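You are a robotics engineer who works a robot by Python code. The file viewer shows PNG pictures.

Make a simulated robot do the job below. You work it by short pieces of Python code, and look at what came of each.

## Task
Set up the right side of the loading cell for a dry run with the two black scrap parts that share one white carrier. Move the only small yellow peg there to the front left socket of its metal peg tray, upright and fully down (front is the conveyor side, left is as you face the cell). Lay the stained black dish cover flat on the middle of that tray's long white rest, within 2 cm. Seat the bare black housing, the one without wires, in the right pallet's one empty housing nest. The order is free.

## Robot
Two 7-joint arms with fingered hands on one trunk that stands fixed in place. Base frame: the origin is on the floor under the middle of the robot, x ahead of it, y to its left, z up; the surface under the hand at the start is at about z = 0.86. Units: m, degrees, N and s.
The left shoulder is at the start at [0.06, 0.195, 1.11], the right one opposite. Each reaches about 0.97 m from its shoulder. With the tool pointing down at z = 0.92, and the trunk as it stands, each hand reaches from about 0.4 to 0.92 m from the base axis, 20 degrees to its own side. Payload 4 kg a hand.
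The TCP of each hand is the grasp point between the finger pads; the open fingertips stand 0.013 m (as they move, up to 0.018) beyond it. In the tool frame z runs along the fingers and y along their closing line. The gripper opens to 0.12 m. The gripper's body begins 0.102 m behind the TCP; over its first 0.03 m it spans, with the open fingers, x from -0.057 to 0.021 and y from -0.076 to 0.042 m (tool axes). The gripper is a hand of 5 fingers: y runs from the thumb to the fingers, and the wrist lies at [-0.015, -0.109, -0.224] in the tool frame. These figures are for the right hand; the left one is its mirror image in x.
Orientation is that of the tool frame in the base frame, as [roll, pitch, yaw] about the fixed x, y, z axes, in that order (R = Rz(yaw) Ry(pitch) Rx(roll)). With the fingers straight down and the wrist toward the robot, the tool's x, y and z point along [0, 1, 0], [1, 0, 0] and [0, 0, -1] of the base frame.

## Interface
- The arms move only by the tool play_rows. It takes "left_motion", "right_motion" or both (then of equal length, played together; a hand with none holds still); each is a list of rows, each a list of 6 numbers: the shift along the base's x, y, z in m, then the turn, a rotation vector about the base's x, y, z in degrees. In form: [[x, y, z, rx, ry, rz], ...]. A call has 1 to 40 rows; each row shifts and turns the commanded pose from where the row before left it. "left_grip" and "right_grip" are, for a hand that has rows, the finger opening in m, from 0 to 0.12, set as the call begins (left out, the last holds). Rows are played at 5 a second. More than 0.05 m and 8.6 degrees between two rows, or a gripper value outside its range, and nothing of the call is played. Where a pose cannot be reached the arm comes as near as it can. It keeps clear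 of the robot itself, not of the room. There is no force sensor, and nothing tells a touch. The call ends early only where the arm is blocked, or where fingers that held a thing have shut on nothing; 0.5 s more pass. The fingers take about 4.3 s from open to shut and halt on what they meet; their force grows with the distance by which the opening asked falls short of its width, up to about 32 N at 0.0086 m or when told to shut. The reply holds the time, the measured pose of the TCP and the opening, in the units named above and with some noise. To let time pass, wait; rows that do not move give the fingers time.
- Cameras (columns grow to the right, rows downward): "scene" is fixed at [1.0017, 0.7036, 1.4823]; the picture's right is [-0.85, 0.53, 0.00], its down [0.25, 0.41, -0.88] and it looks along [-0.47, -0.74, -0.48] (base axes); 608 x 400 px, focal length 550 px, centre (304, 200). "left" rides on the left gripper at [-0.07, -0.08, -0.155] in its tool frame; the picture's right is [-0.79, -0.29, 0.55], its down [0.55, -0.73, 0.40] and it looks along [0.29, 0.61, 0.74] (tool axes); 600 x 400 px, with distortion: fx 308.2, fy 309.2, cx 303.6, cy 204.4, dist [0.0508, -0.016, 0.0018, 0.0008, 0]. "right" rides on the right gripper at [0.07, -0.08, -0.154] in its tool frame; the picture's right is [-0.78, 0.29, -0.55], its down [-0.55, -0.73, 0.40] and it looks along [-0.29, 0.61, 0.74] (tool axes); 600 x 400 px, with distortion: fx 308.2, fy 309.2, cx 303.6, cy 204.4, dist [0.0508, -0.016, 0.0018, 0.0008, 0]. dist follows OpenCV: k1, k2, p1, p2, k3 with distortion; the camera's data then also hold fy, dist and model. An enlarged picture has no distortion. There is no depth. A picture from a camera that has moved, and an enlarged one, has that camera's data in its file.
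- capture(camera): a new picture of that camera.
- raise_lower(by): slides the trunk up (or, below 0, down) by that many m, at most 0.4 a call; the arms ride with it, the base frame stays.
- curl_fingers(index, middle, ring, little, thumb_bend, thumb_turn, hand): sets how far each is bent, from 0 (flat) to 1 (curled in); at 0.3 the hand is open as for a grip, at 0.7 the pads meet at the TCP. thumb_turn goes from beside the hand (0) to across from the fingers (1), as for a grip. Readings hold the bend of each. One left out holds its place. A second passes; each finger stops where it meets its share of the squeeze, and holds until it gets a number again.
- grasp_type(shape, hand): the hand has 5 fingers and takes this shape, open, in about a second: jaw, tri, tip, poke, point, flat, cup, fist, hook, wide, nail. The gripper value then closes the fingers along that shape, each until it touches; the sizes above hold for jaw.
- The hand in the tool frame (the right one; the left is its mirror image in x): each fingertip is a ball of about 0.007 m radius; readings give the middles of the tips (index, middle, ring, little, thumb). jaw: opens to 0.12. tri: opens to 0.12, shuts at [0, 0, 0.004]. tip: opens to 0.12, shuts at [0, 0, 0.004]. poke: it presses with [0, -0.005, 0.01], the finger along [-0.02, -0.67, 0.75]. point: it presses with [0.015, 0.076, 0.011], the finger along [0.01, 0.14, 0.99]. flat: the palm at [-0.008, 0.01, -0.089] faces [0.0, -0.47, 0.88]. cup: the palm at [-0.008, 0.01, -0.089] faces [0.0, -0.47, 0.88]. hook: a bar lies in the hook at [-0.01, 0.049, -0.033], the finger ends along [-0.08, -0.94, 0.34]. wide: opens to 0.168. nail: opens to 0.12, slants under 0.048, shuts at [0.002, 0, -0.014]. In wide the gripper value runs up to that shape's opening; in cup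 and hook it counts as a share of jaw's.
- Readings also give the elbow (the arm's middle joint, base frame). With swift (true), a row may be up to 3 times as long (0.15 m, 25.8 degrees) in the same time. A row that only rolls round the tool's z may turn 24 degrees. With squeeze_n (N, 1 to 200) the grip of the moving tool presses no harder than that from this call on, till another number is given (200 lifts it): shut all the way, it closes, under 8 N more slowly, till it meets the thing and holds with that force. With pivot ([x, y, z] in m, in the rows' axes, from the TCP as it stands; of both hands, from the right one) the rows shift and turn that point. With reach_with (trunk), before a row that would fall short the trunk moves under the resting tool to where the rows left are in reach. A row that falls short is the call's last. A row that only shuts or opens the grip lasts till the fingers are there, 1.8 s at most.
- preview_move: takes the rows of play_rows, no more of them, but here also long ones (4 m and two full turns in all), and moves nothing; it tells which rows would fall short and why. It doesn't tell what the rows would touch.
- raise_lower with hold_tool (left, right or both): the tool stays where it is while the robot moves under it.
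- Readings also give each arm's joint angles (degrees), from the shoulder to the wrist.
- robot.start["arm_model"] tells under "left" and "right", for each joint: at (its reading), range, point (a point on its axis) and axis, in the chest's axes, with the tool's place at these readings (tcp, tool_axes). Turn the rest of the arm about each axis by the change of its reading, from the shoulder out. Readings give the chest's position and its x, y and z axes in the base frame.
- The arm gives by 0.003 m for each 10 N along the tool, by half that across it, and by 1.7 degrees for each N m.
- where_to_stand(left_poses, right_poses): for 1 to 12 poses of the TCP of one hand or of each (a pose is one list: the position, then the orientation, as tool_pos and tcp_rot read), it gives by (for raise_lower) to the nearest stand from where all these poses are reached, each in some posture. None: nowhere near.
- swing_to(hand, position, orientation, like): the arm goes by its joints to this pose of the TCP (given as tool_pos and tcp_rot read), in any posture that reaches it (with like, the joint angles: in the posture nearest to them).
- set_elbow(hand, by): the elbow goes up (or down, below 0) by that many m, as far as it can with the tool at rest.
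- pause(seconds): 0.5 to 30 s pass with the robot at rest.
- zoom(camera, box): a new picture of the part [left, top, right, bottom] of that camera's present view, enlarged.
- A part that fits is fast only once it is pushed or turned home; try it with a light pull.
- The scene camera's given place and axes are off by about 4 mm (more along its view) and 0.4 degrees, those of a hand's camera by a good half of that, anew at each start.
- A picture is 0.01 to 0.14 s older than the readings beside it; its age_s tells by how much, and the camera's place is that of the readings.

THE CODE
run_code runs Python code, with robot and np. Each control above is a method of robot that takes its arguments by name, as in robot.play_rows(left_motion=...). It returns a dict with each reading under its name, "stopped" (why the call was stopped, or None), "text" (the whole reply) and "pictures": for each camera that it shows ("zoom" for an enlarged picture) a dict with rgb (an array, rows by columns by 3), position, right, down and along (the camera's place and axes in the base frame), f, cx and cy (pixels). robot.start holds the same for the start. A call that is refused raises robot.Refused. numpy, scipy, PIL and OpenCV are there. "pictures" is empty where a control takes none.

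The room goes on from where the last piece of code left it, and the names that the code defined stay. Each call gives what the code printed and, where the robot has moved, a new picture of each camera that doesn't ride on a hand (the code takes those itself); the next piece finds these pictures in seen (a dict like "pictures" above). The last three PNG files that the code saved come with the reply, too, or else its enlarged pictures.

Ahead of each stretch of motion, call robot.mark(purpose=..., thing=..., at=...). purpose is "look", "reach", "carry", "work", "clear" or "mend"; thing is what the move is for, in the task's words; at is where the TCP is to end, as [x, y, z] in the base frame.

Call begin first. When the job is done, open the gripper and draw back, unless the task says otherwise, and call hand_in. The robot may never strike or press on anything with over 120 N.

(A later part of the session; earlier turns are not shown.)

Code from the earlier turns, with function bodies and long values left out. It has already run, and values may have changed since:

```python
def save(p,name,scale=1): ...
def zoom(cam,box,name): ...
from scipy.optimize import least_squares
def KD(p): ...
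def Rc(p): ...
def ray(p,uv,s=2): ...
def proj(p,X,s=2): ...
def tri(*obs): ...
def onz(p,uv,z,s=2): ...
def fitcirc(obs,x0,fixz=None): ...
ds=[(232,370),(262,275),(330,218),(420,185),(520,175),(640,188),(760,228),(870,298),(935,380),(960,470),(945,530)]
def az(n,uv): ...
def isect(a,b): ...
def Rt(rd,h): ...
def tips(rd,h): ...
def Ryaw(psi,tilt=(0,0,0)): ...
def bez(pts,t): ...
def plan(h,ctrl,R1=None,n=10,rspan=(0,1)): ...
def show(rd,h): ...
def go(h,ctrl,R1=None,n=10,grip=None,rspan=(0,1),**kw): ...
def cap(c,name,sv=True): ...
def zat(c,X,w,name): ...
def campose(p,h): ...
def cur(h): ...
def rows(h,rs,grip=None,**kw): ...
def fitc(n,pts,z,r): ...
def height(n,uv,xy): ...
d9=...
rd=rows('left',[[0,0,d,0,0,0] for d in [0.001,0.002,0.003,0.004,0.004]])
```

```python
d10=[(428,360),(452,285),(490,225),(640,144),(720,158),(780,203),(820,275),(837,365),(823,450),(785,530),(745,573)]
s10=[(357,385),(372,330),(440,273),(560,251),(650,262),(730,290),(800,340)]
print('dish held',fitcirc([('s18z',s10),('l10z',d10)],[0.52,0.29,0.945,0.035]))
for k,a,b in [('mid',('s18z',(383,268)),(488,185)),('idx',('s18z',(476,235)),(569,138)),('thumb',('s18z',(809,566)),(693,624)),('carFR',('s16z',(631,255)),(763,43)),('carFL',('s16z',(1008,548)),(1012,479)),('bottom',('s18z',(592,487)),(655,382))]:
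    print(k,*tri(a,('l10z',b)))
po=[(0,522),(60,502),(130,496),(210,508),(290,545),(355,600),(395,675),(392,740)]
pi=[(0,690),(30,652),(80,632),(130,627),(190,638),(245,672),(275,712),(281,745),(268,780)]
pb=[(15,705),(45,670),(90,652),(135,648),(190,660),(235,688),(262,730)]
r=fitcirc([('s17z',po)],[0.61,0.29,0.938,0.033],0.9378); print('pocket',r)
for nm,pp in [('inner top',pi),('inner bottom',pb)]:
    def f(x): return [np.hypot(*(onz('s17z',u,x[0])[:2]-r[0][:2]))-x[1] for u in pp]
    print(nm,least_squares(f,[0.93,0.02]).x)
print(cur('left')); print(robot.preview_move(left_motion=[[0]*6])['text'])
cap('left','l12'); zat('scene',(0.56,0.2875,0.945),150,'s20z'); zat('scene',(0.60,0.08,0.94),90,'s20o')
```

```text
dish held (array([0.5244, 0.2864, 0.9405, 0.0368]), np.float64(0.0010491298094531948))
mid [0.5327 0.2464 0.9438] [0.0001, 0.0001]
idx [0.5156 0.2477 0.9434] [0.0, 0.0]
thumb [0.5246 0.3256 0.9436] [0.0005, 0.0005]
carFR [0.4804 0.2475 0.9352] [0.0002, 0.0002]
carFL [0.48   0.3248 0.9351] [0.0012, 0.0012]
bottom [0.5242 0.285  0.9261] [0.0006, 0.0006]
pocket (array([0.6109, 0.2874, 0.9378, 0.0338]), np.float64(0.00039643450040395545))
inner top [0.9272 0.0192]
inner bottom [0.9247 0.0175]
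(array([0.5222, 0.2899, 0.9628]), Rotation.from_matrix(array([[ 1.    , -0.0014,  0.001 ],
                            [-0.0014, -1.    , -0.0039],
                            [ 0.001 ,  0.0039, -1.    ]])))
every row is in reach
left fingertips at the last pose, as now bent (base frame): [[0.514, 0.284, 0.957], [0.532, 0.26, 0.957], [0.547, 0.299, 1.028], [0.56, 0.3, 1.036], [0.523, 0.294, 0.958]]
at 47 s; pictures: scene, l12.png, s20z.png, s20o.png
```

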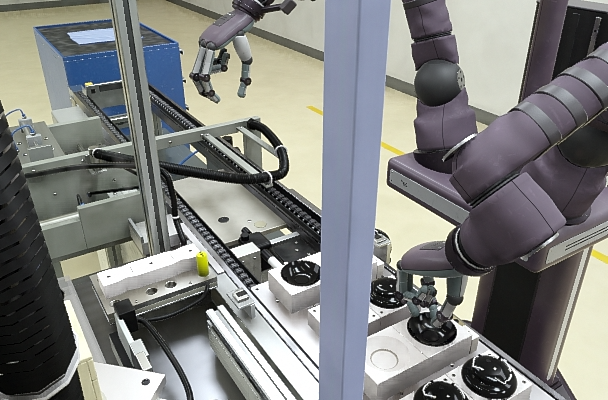

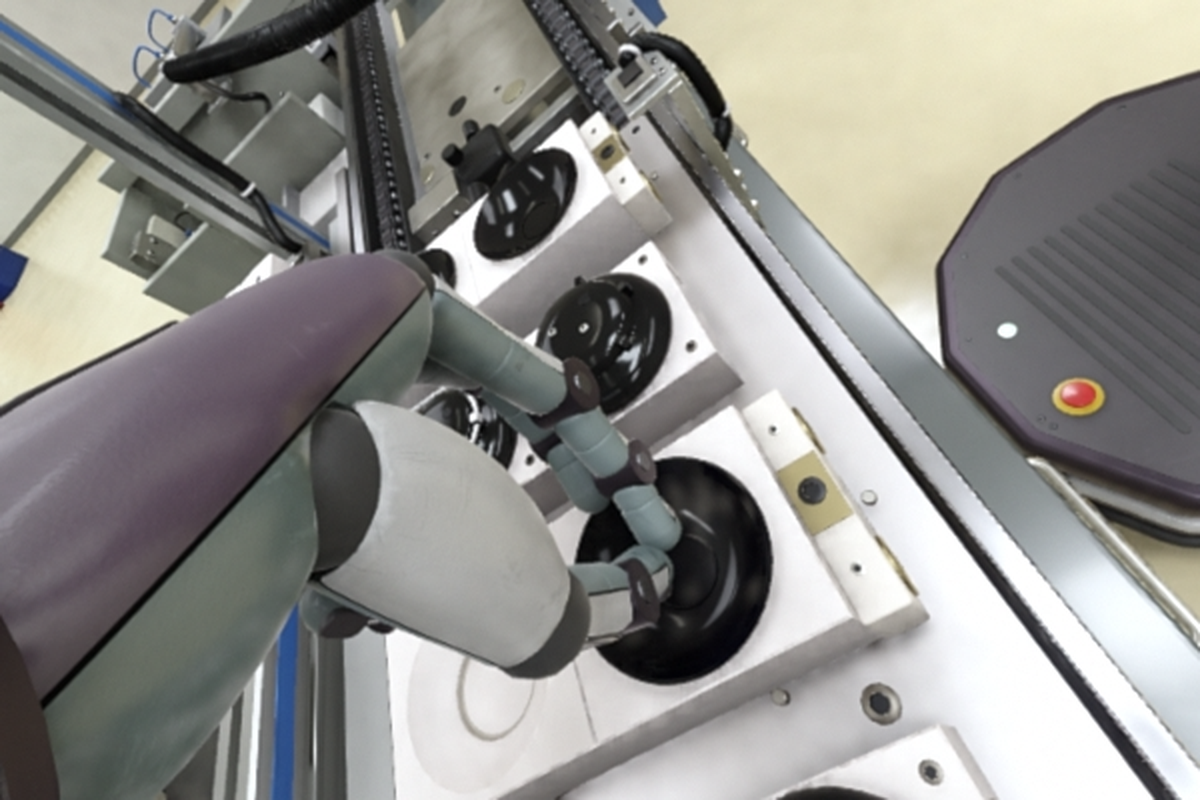

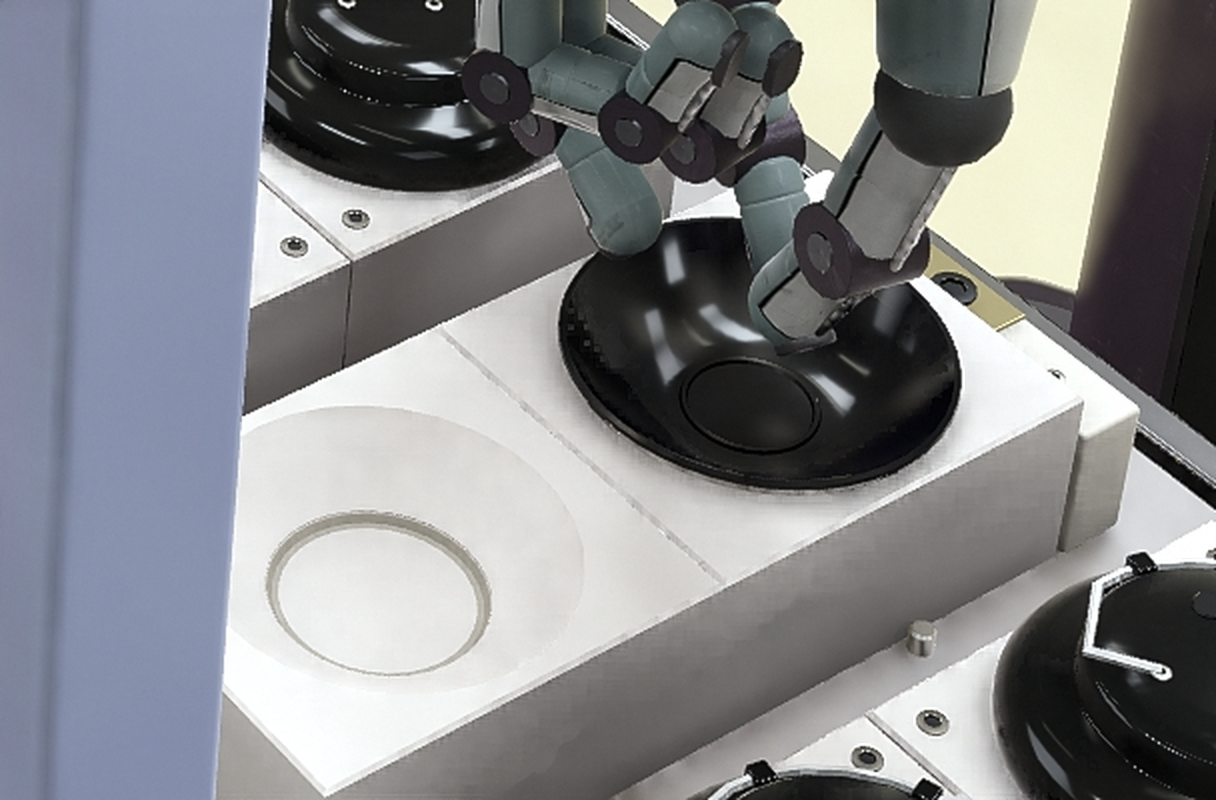

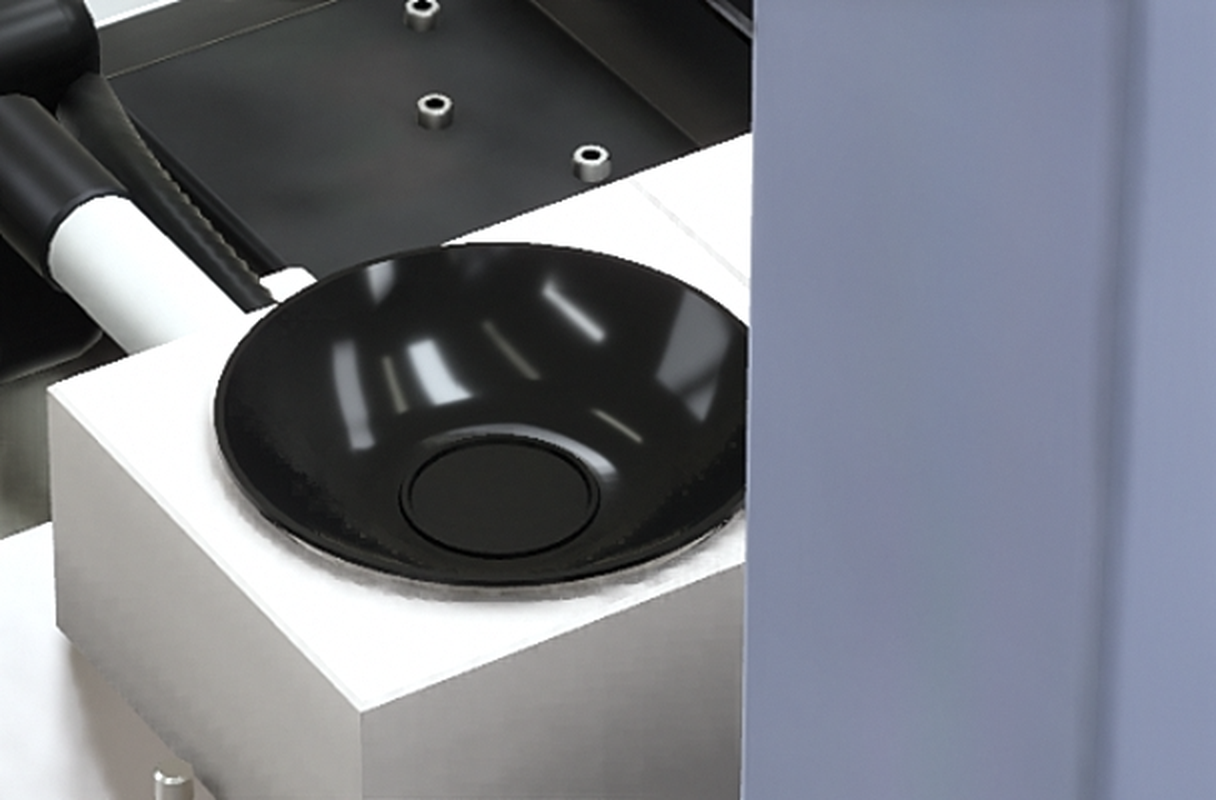

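```python
robot.mark(purpose='mend',thing='stained black dish cover',at=[0.523,0.288,0.947])
rd=rows('left',[[0]*6],grip=0.082)
if rd['left_gripper_width']<0.078: rd=rows('left',[[0]*6],grip=0.082)
if rd['left_gripper_width']>0.078:
    rd=rows('left',[[0,0,-0.003,-0.3,0,0],[0,0,-0.006,-0.3,0,0],[0,0,-0.004,-0.1,0,0],[0,0,-0.002,0,0,0]])
print(cur('left')[0])
zat('left',(0.525,0.293,0.945),300,'l13z'); zat('scene',(0.525,0.2875,0.945),120,'s21z')
```

```text
t 47.6 stopped None
  tool_pos [0.5233, 0.2885, 0.9617]
  tcp_rot [179.9, 0.0, -0.1]
  gripper_width 0.0822
  shape tri
  bend [0.42, 0.43, 0.95, 0.96, 0.43, 0.99]
  fingertips [[-0.0091, 0.048, 0.0052], [0.0088, 0.0479, 0.0047], [0.0236, -0.0105, -0.0651], [0.0376, -0.0115, -0.0737], [-0.0002, -0.0487, 0.0039]]
  joint angles [35.4, 26.1, 30.2, 97.3, 4.7, 62.0, -99.9]
  elbow [0.2213, 0.3823, 1.3627]
  chest [0.0018, -0.0004, 1.1099] cmd [0.5225 0.2877 0.9621]
t 48.8 stopped None
  tool_pos [0.5228, 0.2887, 0.9472]
  tcp_rot [179.3, -0.2, 0.0]
  gripper_width 0.0822
  shape tri
  bend [0.42, 0.43, 0.95, 0.96, 0.43, 0.99]
  fingertips [[-0.0091, 0.048, 0.0052], [0.0088, 0.0479, 0.0047], [0.0236, -0.0105, -0.0651], [0.0376, -0.0115, -0.0737], [-0.0002, -0.0487, 0.0039]]
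  joint angles [36.0, 27.5, 29.9, 97.7, 4.9, 60.6, -101.2]
  elbow [0.225, 0.3896, 1.3569]
  chest [0.0018, -0.0004, 1.1099] cmd [0.5225 0.2877 0.9471]
[0.5238 0.2879 0.9464]
at 49 s; pictures: scene, l13z.png, s21z.png
```

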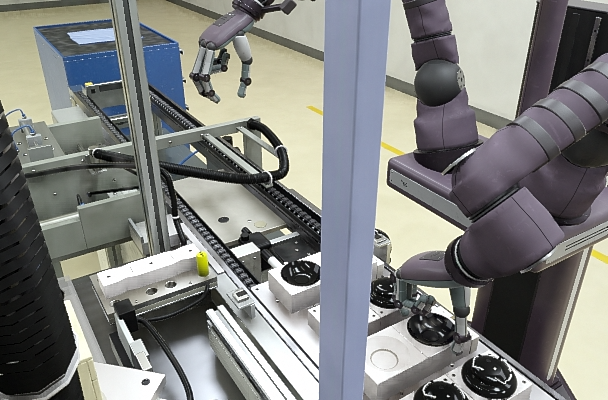

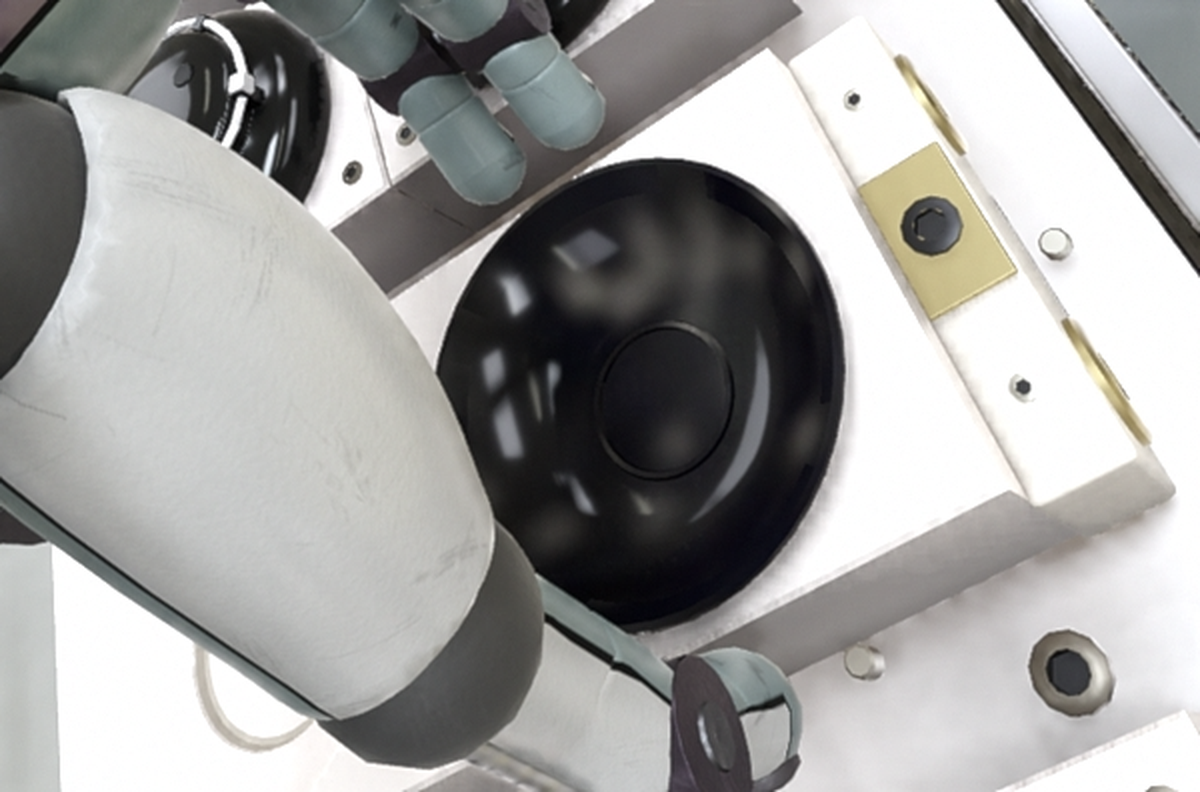

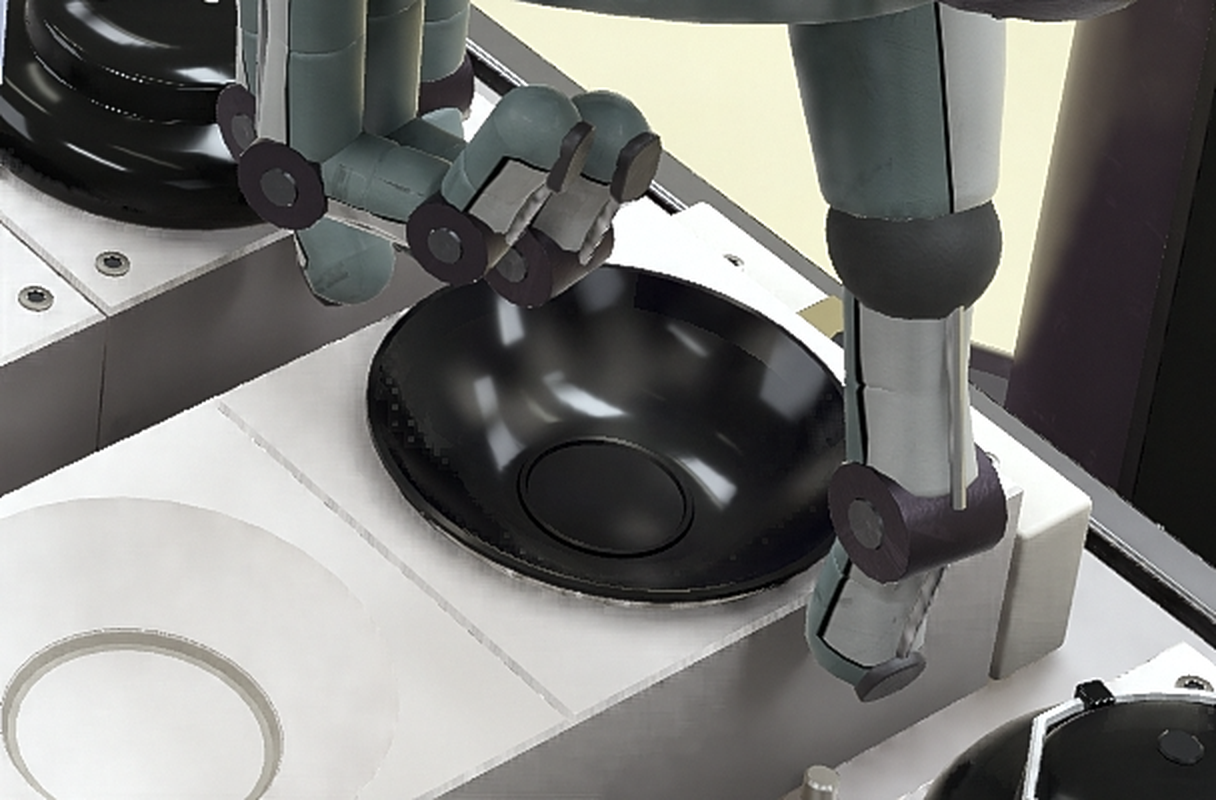

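```python
for k,a,b in [('mid',('s21z',(348,260)),(483,161)),('thumb',('s21z',(863,627)),(732,715)),('carFR',('s21z',(646,197)),(767,48)),('carFL',('s21z',(1022,490)),(1018,490))]:
    print(k,*tri(a,('l13z',b)))
rd=rows('left',[[0,0.0005,-0.0005,0,0,0]]+[[0]*6]*5,grip=0.067,squeeze_n=3)
print(cur('left')[0])
zat('left',(0.525,0.293,0.945),300,'l14z'); zat('scene',(0.525,0.2875,0.945),120,'s22z')
```

```text
mid [0.5333 0.2394 0.941 ] [0.0003, 0.0003]
thumb [0.5245 0.3362 0.9409] [0.0005, 0.0005]
carFR [0.4806 0.2489 0.9358] [0.0004, 0.0004]
carFL [0.4804 0.3259 0.9357] [0.0012, 0.0012]
t 51.0 stopped None
  tool_pos [0.5229, 0.2889, 0.9461]
  tcp_rot [179.2, -0.2, 0.0]
  gripper_width 0.071
  shape tri
  bend [0.46, 0.46, 0.99, 0.99, 0.46, 0.99]
  fingertips [[-0.0085, 0.0426, 0.0051], [0.0093, 0.0434, 0.0045], [0.0236, -0.0094, -0.0725], [0.037, -0.0087, -0.0791], [0.0003, -0.0422, 0.0039]]
  joint angles [36.0, 27.5, 29.9, 97.6, 4.9, 60.7, -101.2]
  elbow [0.225, 0.3896, 1.3569]
  chest [0.0018, -0.0004, 1.1099] cmd [0.5225 0.2882 0.9466]
[0.5223 0.2882 0.9485]
at 51 s; pictures: scene, l14z.png, s22z.png
```

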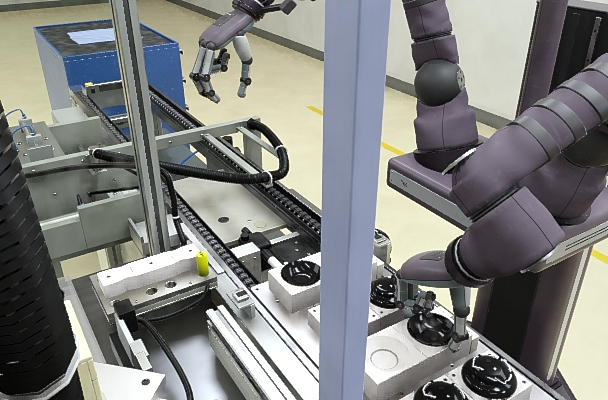

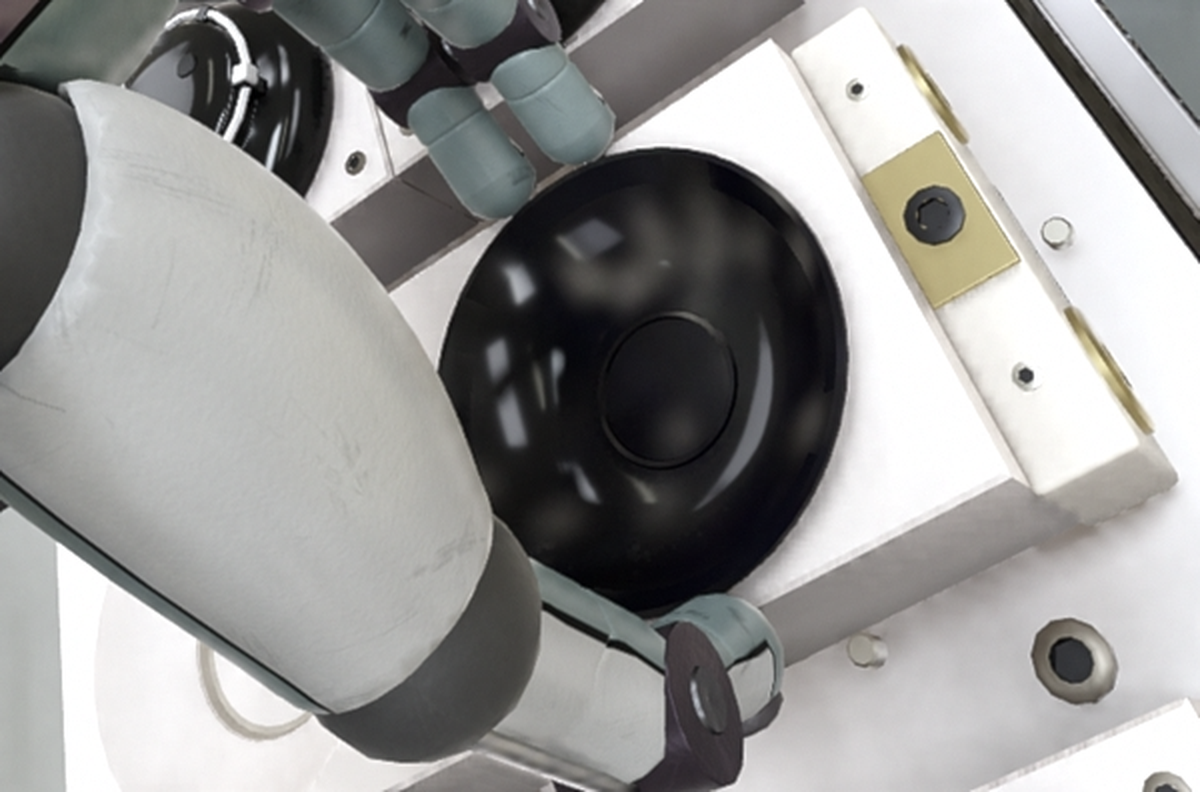

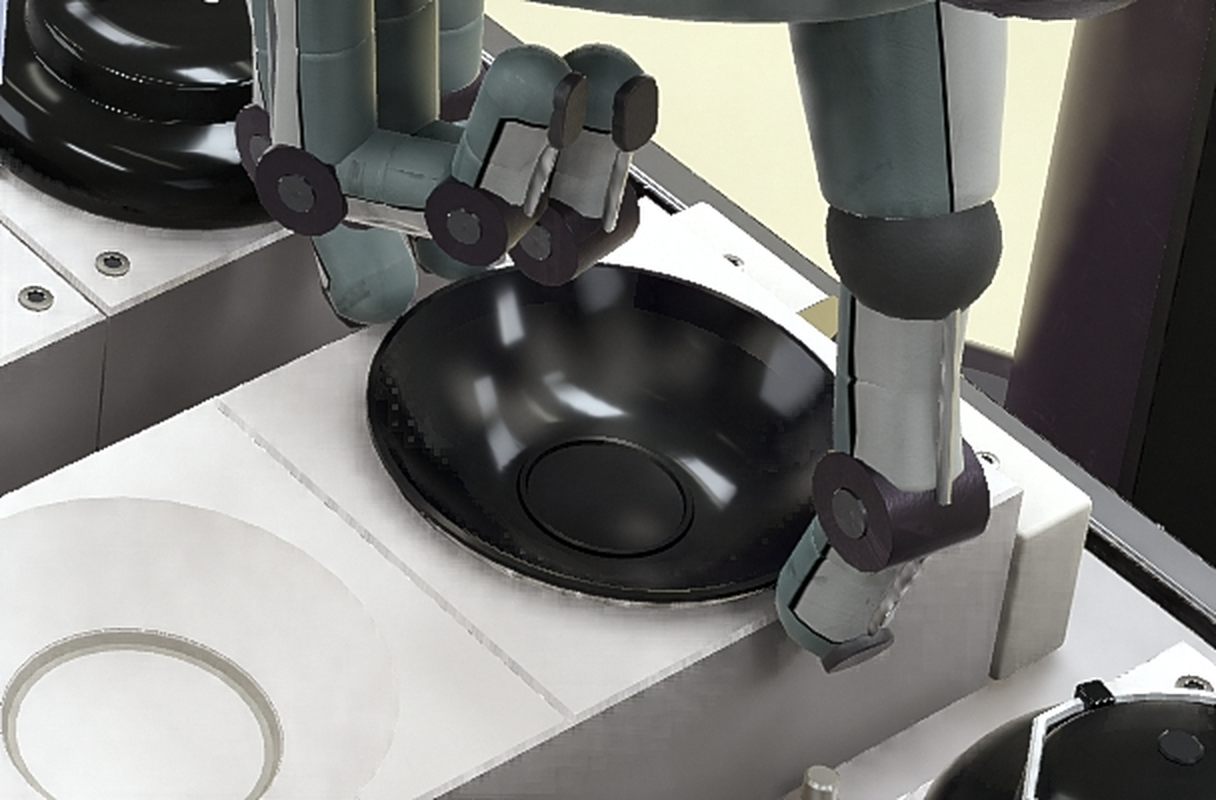

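```python
rd=rows('left',[[0,0,d,0,0,0] for d in [0.0004]*8+[0.0007,0.001,0.0012,0.0012]])
print(cur('left')[0])
zat('left',(0.525,0.293,0.952),300,'l15z'); zat('scene',(0.525,0.2875,0.945),120,'s23z')
```

```text
t 53.8 stopped None
  tool_pos [0.5223, 0.2899, 0.9517]
  tcp_rot [179.3, -0.2, 0.0]
  gripper_width 0.0669
  shape tri
  bend [0.48, 0.48, 0.96, 0.97, 0.48, 1.0]
  fingertips [[-0.0079, 0.0402, 0.0061], [0.0093, 0.0401, 0.005], [0.0242, -0.0094, -0.0679], [0.0373, -0.0099, -0.0752], [-0.0005, -0.0409, 0.0046]]
  joint angles [36.0, 27.1, 30.1, 97.4, 5.0, 61.4, -101.1]
  elbow [0.2262, 0.3881, 1.3601]
  chest [0.0018, -0.0004, 1.1099] cmd [0.5225 0.2882 0.9539]
[0.5228 0.2893 0.9532]
at 54 s; pictures: scene, l15z.png, s23z.png
```

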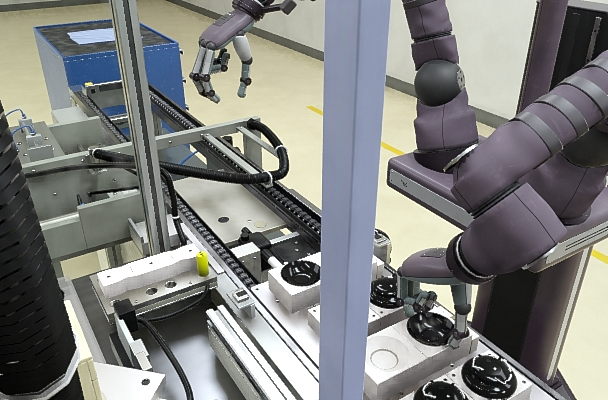

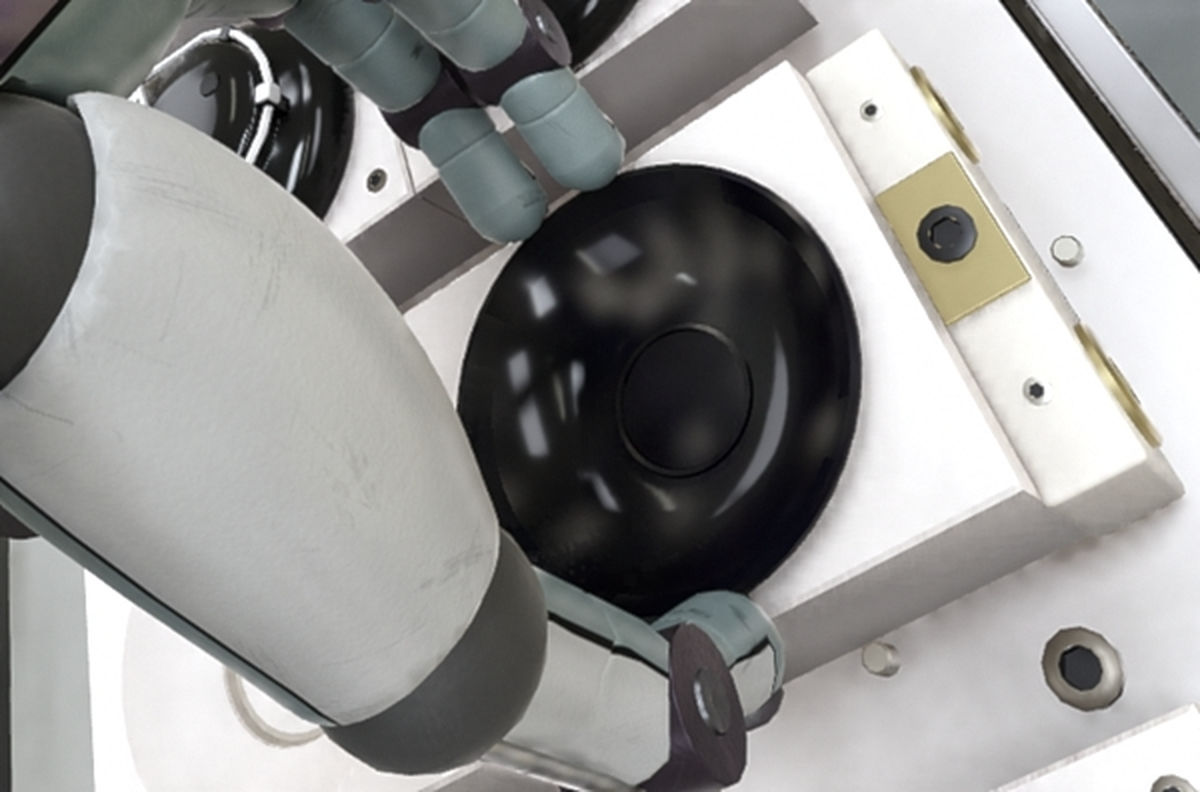

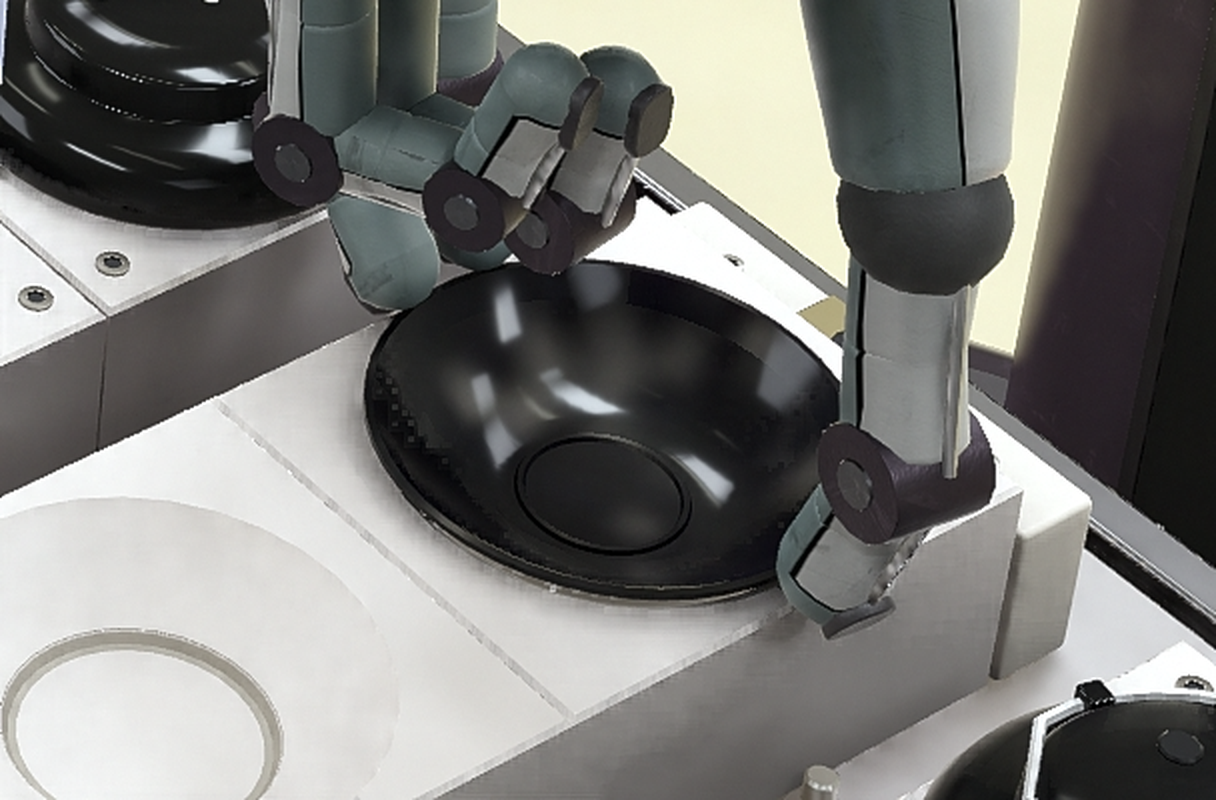

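```python
for nm,sn,ln,L in [('closed','s22z','l14z',[('mid',(371,279),(493,177)),('thumb',(833,596),(714,660)),('carFR',(646,197),(771,39)),('carFL',(1022,490),(1020,478)),('bottom',(605,496),(668,390))]),
 ('lifted','s23z','l15z',[('mid',(393,266),(505,201)),('thumb',(834,565),(717,657)),('carFR',(646,197),(786,61)),('carFL',(1022,490),(1029,490)),('bottom',(602,493),(685,400))])]:
    for k,a,b in L: print(nm,k,*tri((sn,a),(ln,b)))
zat('scene',(0.531,0.25,0.942),45,'s23a'); zat('scene',(0.524,0.325,0.942),45,'s23b'); zat('left',(0.524,0.25,0.943),105,'l15a')
```

```text
closed mid [0.5328 0.2437 0.9405] [0.0006, 0.0006]
closed thumb [0.5239 0.33   0.9412] [0.0006, 0.0006]
closed carFR [0.4792 0.2472 0.9345] [0.0, 0.0]
closed carFL [0.4789 0.3248 0.9341] [0.0012, 0.0012]
closed bottom [0.5229 0.2865 0.9249] [0.0006, 0.0006]
lifted mid [0.5328 0.248  0.9459] [0.0005, 0.0005]
lifted thumb [0.5241 0.3294 0.9465] [0.0006, 0.0006]
lifted carFR [0.4799 0.248  0.9352] [0.0001, 0.0001]
lifted carFL [0.4798 0.3252 0.935 ] [0.001, 0.001]
lifted bottom [0.5233 0.2862 0.9255] [0.0006, 0.0006]
at 54 s; pictures: s23a.png, s23b.png, l15a.png
```

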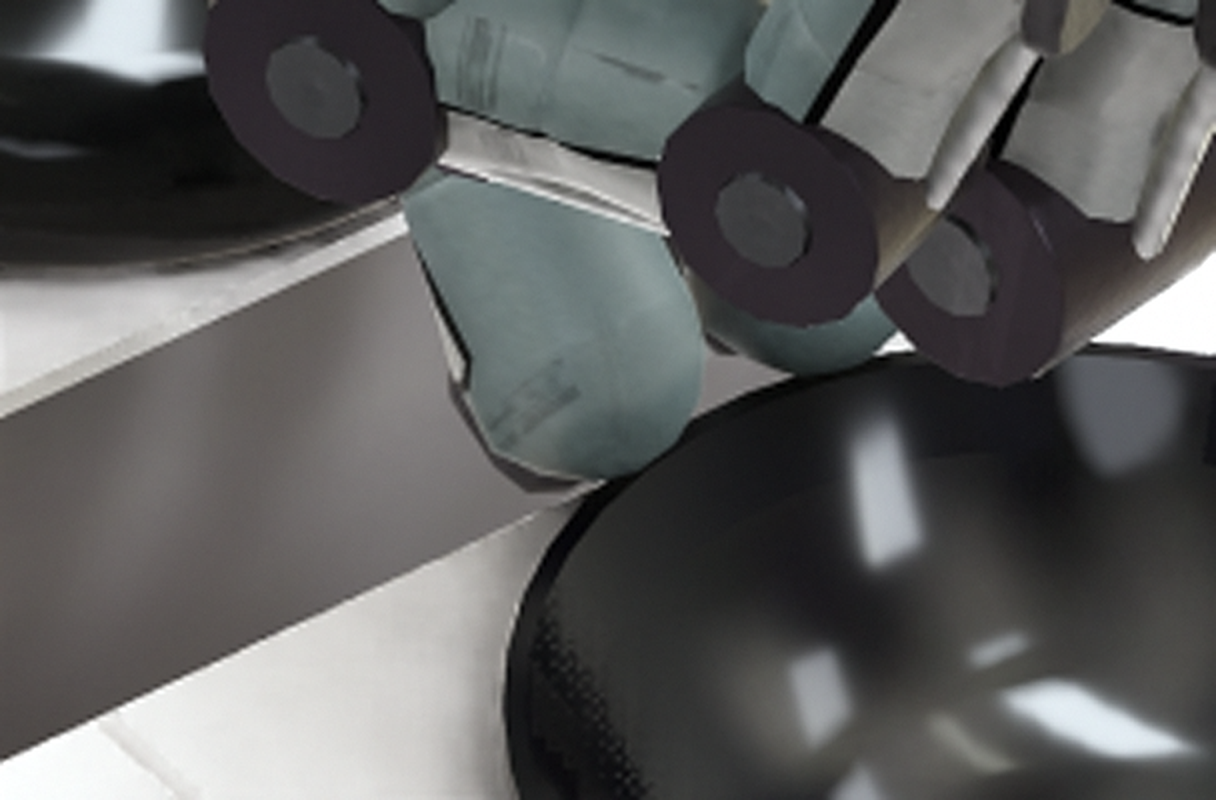

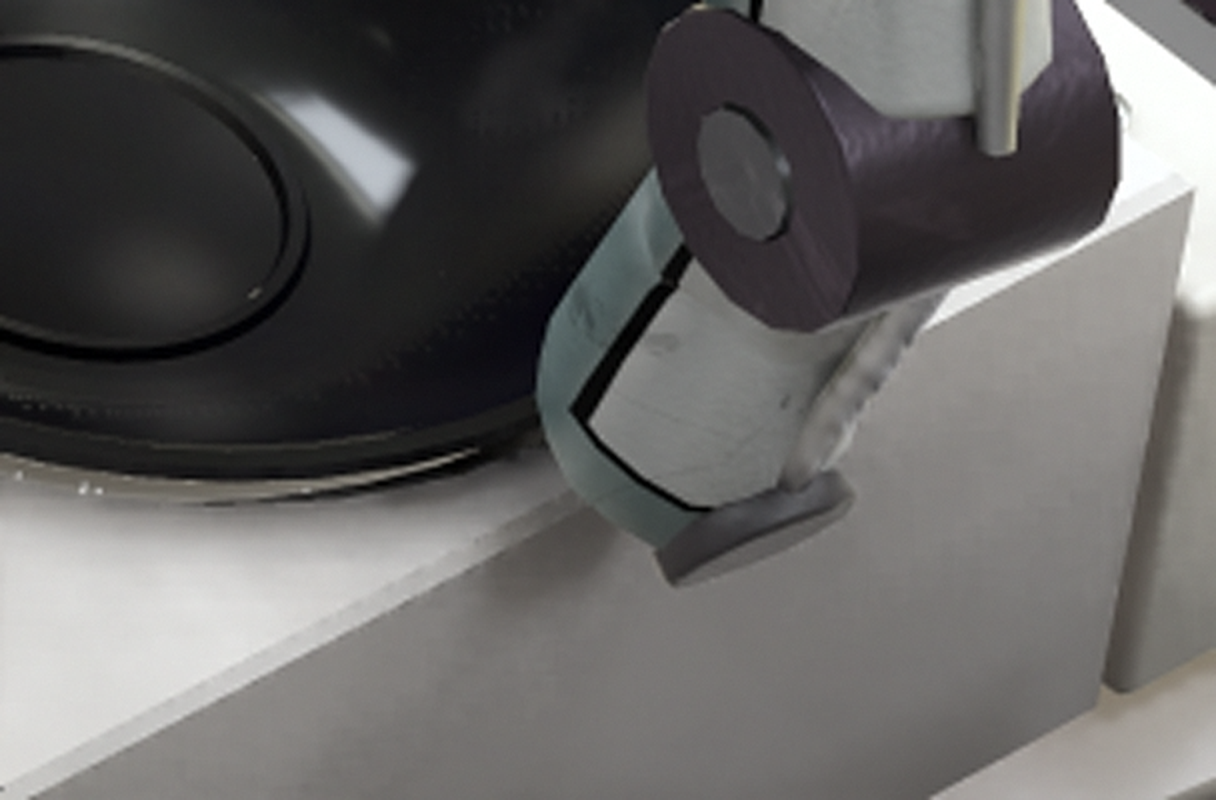

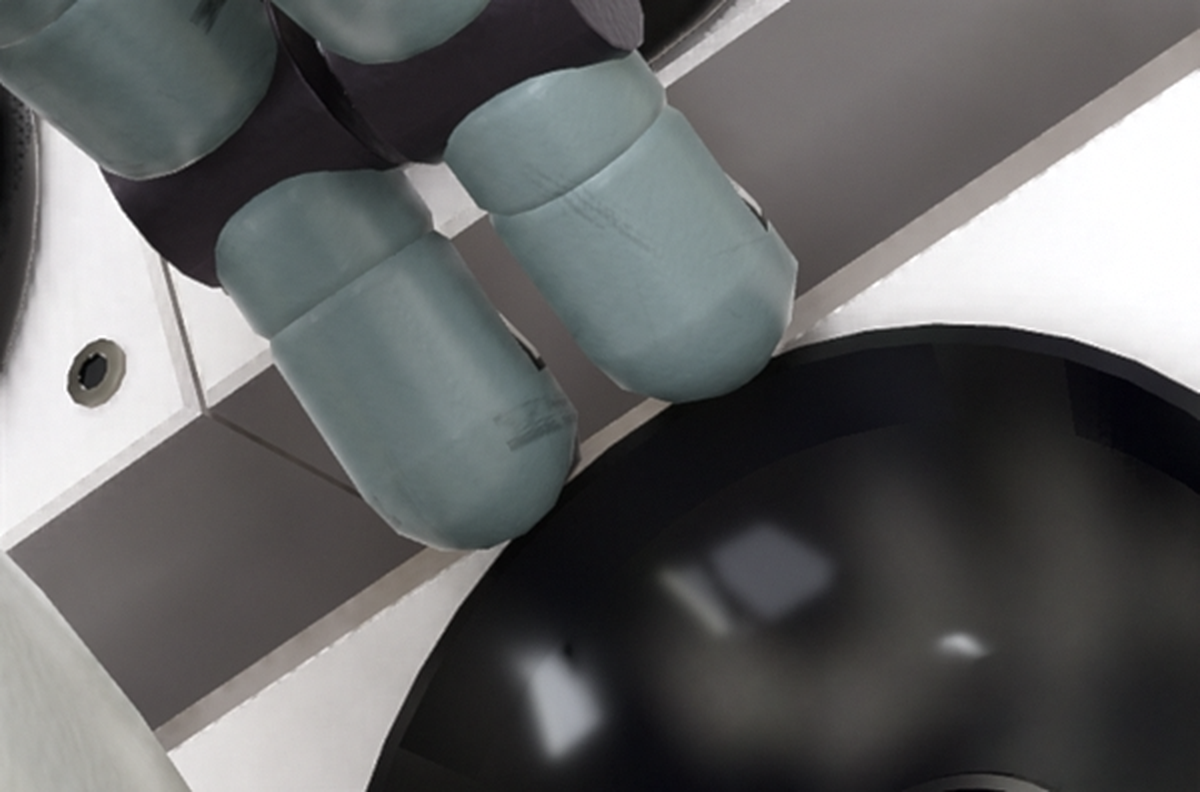

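```python
robot.mark(purpose='mend',thing='stained black dish cover',at=[0.5228,0.286,0.947])
rd=rows('left',[[0.0002,-0.0016,-0.001,0.8,0,0],[0,-0.0014,-0.002,1.2,0,0],[0,-0.0003,-0.0022,1.0,0,0]],grip=0.077,squeeze_n=5)
b=rd['left_bend']
rd=robot.curl_fingers(thumb_bend=b[4]+0.078,hand='left'); show(rd,'left')
zat('left',(0.525,0.29,0.945),300,'l16z'); zat('scene',(0.525,0.2875,0.945),120,'s24z')
```

```text
t 54.9 stopped None
  tool_pos [0.5227, 0.2856, 0.9467]
  tcp_rot [-178.0, -0.2, 0.1]
  gripper_width 0.0763
  shape tri
  bend [0.44, 0.45, 0.95, 0.96, 0.45, 0.99]
  fingertips [[-0.0095, 0.0454, 0.005], [0.0081, 0.0451, 0.0034], [0.0243, -0.0115, -0.0665], [0.0375, -0.0109, -0.0733], [-0.0001, -0.0459, 0.0037]]
  joint angles [33.8, 26.6, 29.1, 99.3, 2.5, 58.8, -98.5]
  elbow [0.2248, 0.3829, 1.3629]
  chest [0.0018, -0.0005, 1.1099] cmd [0.5227 0.2849 0.9487]
t 55.8 stopped None
  tool_pos [0.5226, 0.286, 0.9467]
  tcp_rot [-178.0, -0.2, 0.1]
  gripper_width 0.075
  shape fingers
  bend [0.44, 0.45, 0.95, 0.96, 0.46, 0.99]
  fingertips [[-0.0095, 0.0454, 0.005], [0.0081, 0.0451, 0.0034], [0.0243, -0.0115, -0.0665], [0.0375, -0.0109, -0.0733], [0.0, -0.0442, 0.0039]]
  joint angles [33.8, 26.6, 29.1, 99.3, 2.5, 58.8, -98.5]
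  elbow [0.2248, 0.3829, 1.3629]
  chest [0.0018, -0.0004, 1.1099] cmd [0.5227 0.2849 0.9487]
at 56 s; pictures: scene, l16z.png, s24z.png
```

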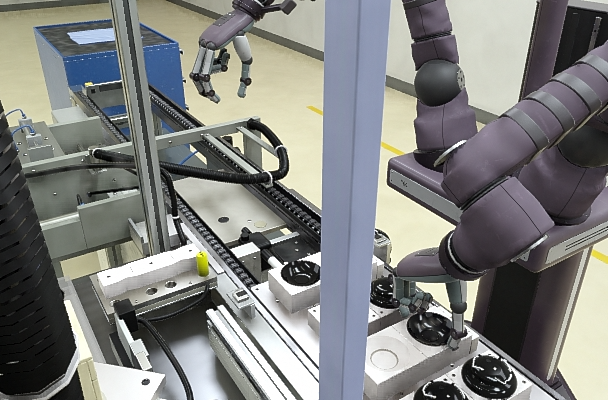

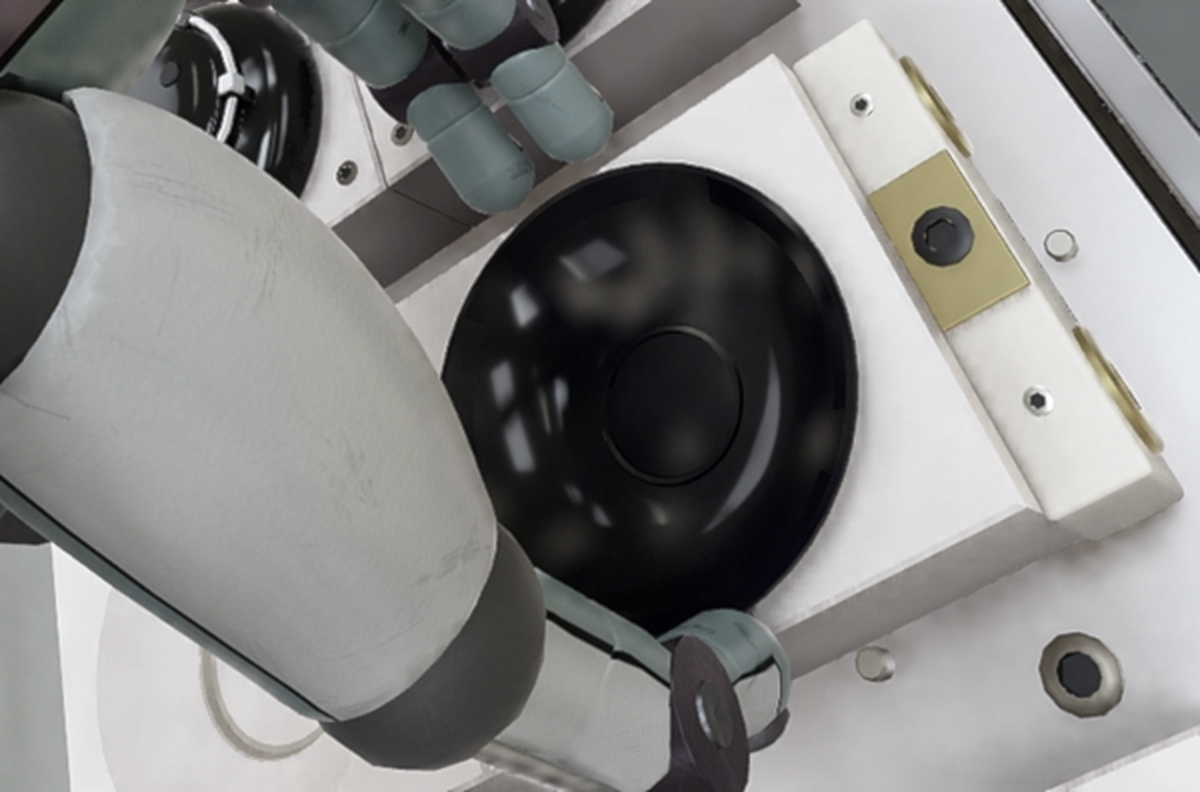

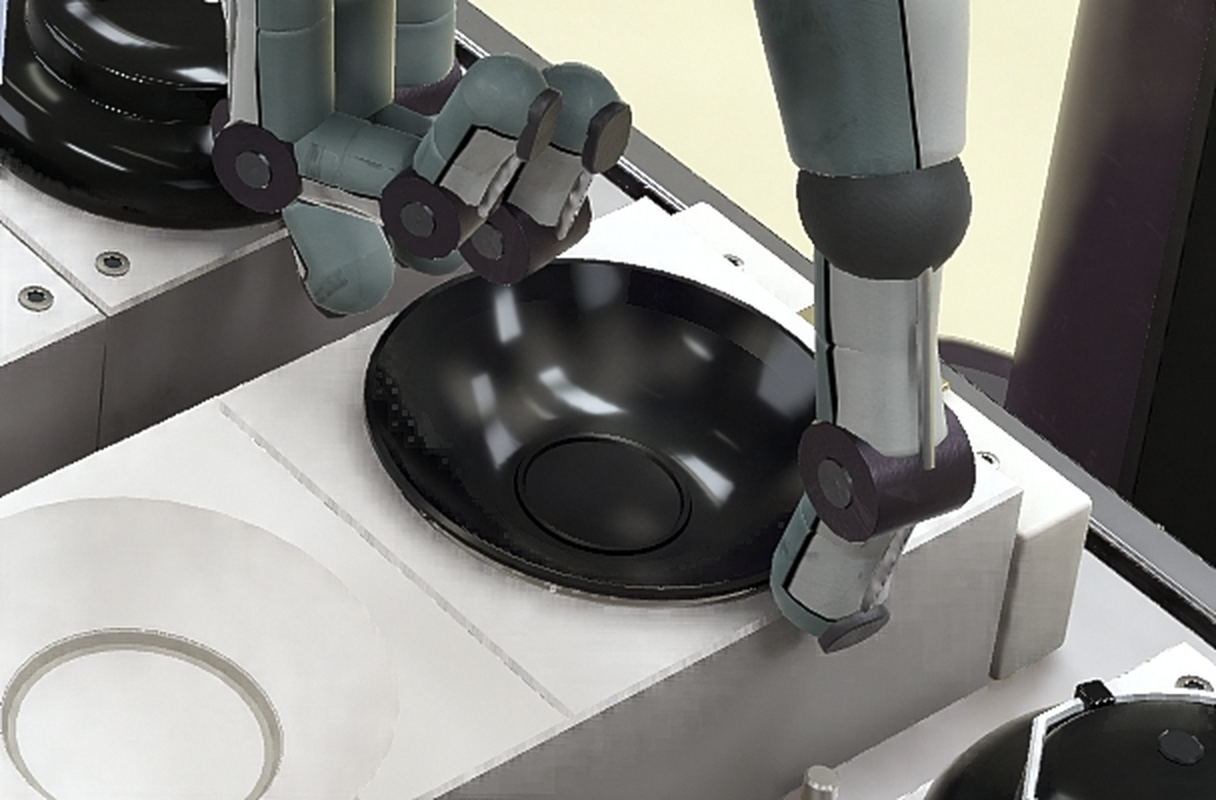

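```python
for k,a,b in [('mid',(347,270),(491,171)),('thumb',(826,578),(722,674)),('carFR',(646,197),(773,54)),('carFL',(1022,490),(1034,507)),('bottom',(602,493),(674,405))]:
    print(k,*tri(('s24z',a),('l16z',b)))
rd=rows('left',[[0,0,0.0005,0.6,0,0]],squeeze_n=10)
rd=robot.curl_fingers(thumb_bend=0.525,hand='left'); show(rd,'left'); print(rd['text'][-300:])
zat('left',(0.525,0.29,0.945),300,'l17z'); zat('scene',(0.525,0.2875,0.945),120,'s25z')
```

```text
mid [0.5331 0.2392 0.9387] [0.0002, 0.0002]
thumb [0.5241 0.329  0.9435] [0.0009, 0.0009]
carFR [0.4801 0.2486 0.9352] [0.0005, 0.0005]
carFL [0.4799 0.3259 0.9353] [0.0015, 0.0015]
bottom [0.5233 0.2868 0.9255] [0.0011, 0.0011]
t 56.4 stopped None
  tool_pos [0.522, 0.2857, 0.9477]
  tcp_rot [-177.1, 0.1, 0.0]
  gripper_width 0.0742
  shape fingers
  bend [0.44, 0.45, 0.95, 0.96, 0.46, 0.99]
  fingertips [[-0.0095, 0.0454, 0.005], [0.0081, 0.0451, 0.0034], [0.0243, -0.0115, -0.0665], [0.0375, -0.0109, -0.0733], [0.0001, -0.0422, 0.0039]]
  joint angles [33.3, 26.3, 28.9, 99.5, 2.0, 58.8, -97.9]
  elbow [0.224, 0.3814, 1.3623]
  chest [0.0018, -0.0005, 1.1099] cmd [0.5227 0.2849 0.9492]
t 57.2 stopped None
  tool_pos [0.522, 0.2859, 0.9477]
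  tcp_rot [-177.1, 0.1, 0.0]
  gripper_width 0.07
  shape fingers
  bend [0.44, 0.45, 0.95, 0.96, 0.47, 1.0]
  fingertips [[-0.0095, 0.0454, 0.005], [0.0081, 0.0451, 0.0034], [0.0243, -0.0115, -0.0665], [0.0375, -0.0109, -0.0733], [-0.0008, -0.0403, 0.0043]]
  joint angles [33.3, 26.3, 28.8, 99.5, 1.9, 58.8, -97.8]
  elbow [0.227, 0.3792, 1.3616]
  chest [0.0018, -0.0004, 1.1099] cmd [0.5227 0.2849 0.9492]
], [0.0004, -0.0286, 0.0032]]
right_joint angles: [-24.9, 1.7, -13.2, 113.1, -41.6, 35.3, 33.0]
right_elbow: [0.1072, -0.3028, 1.4447]
trunk travel left (down, up): [-0.532, 0.058]
chest position: [0.0018, -0.0004, 1.1099]
chest axes: [[1.0, 0.0, -0.0017], [0.0, 1.0, -0.0003], [0.0017, 0.0003, 1.0]]
at 57 s; pictures: scene, l17z.png, s25z.png
```

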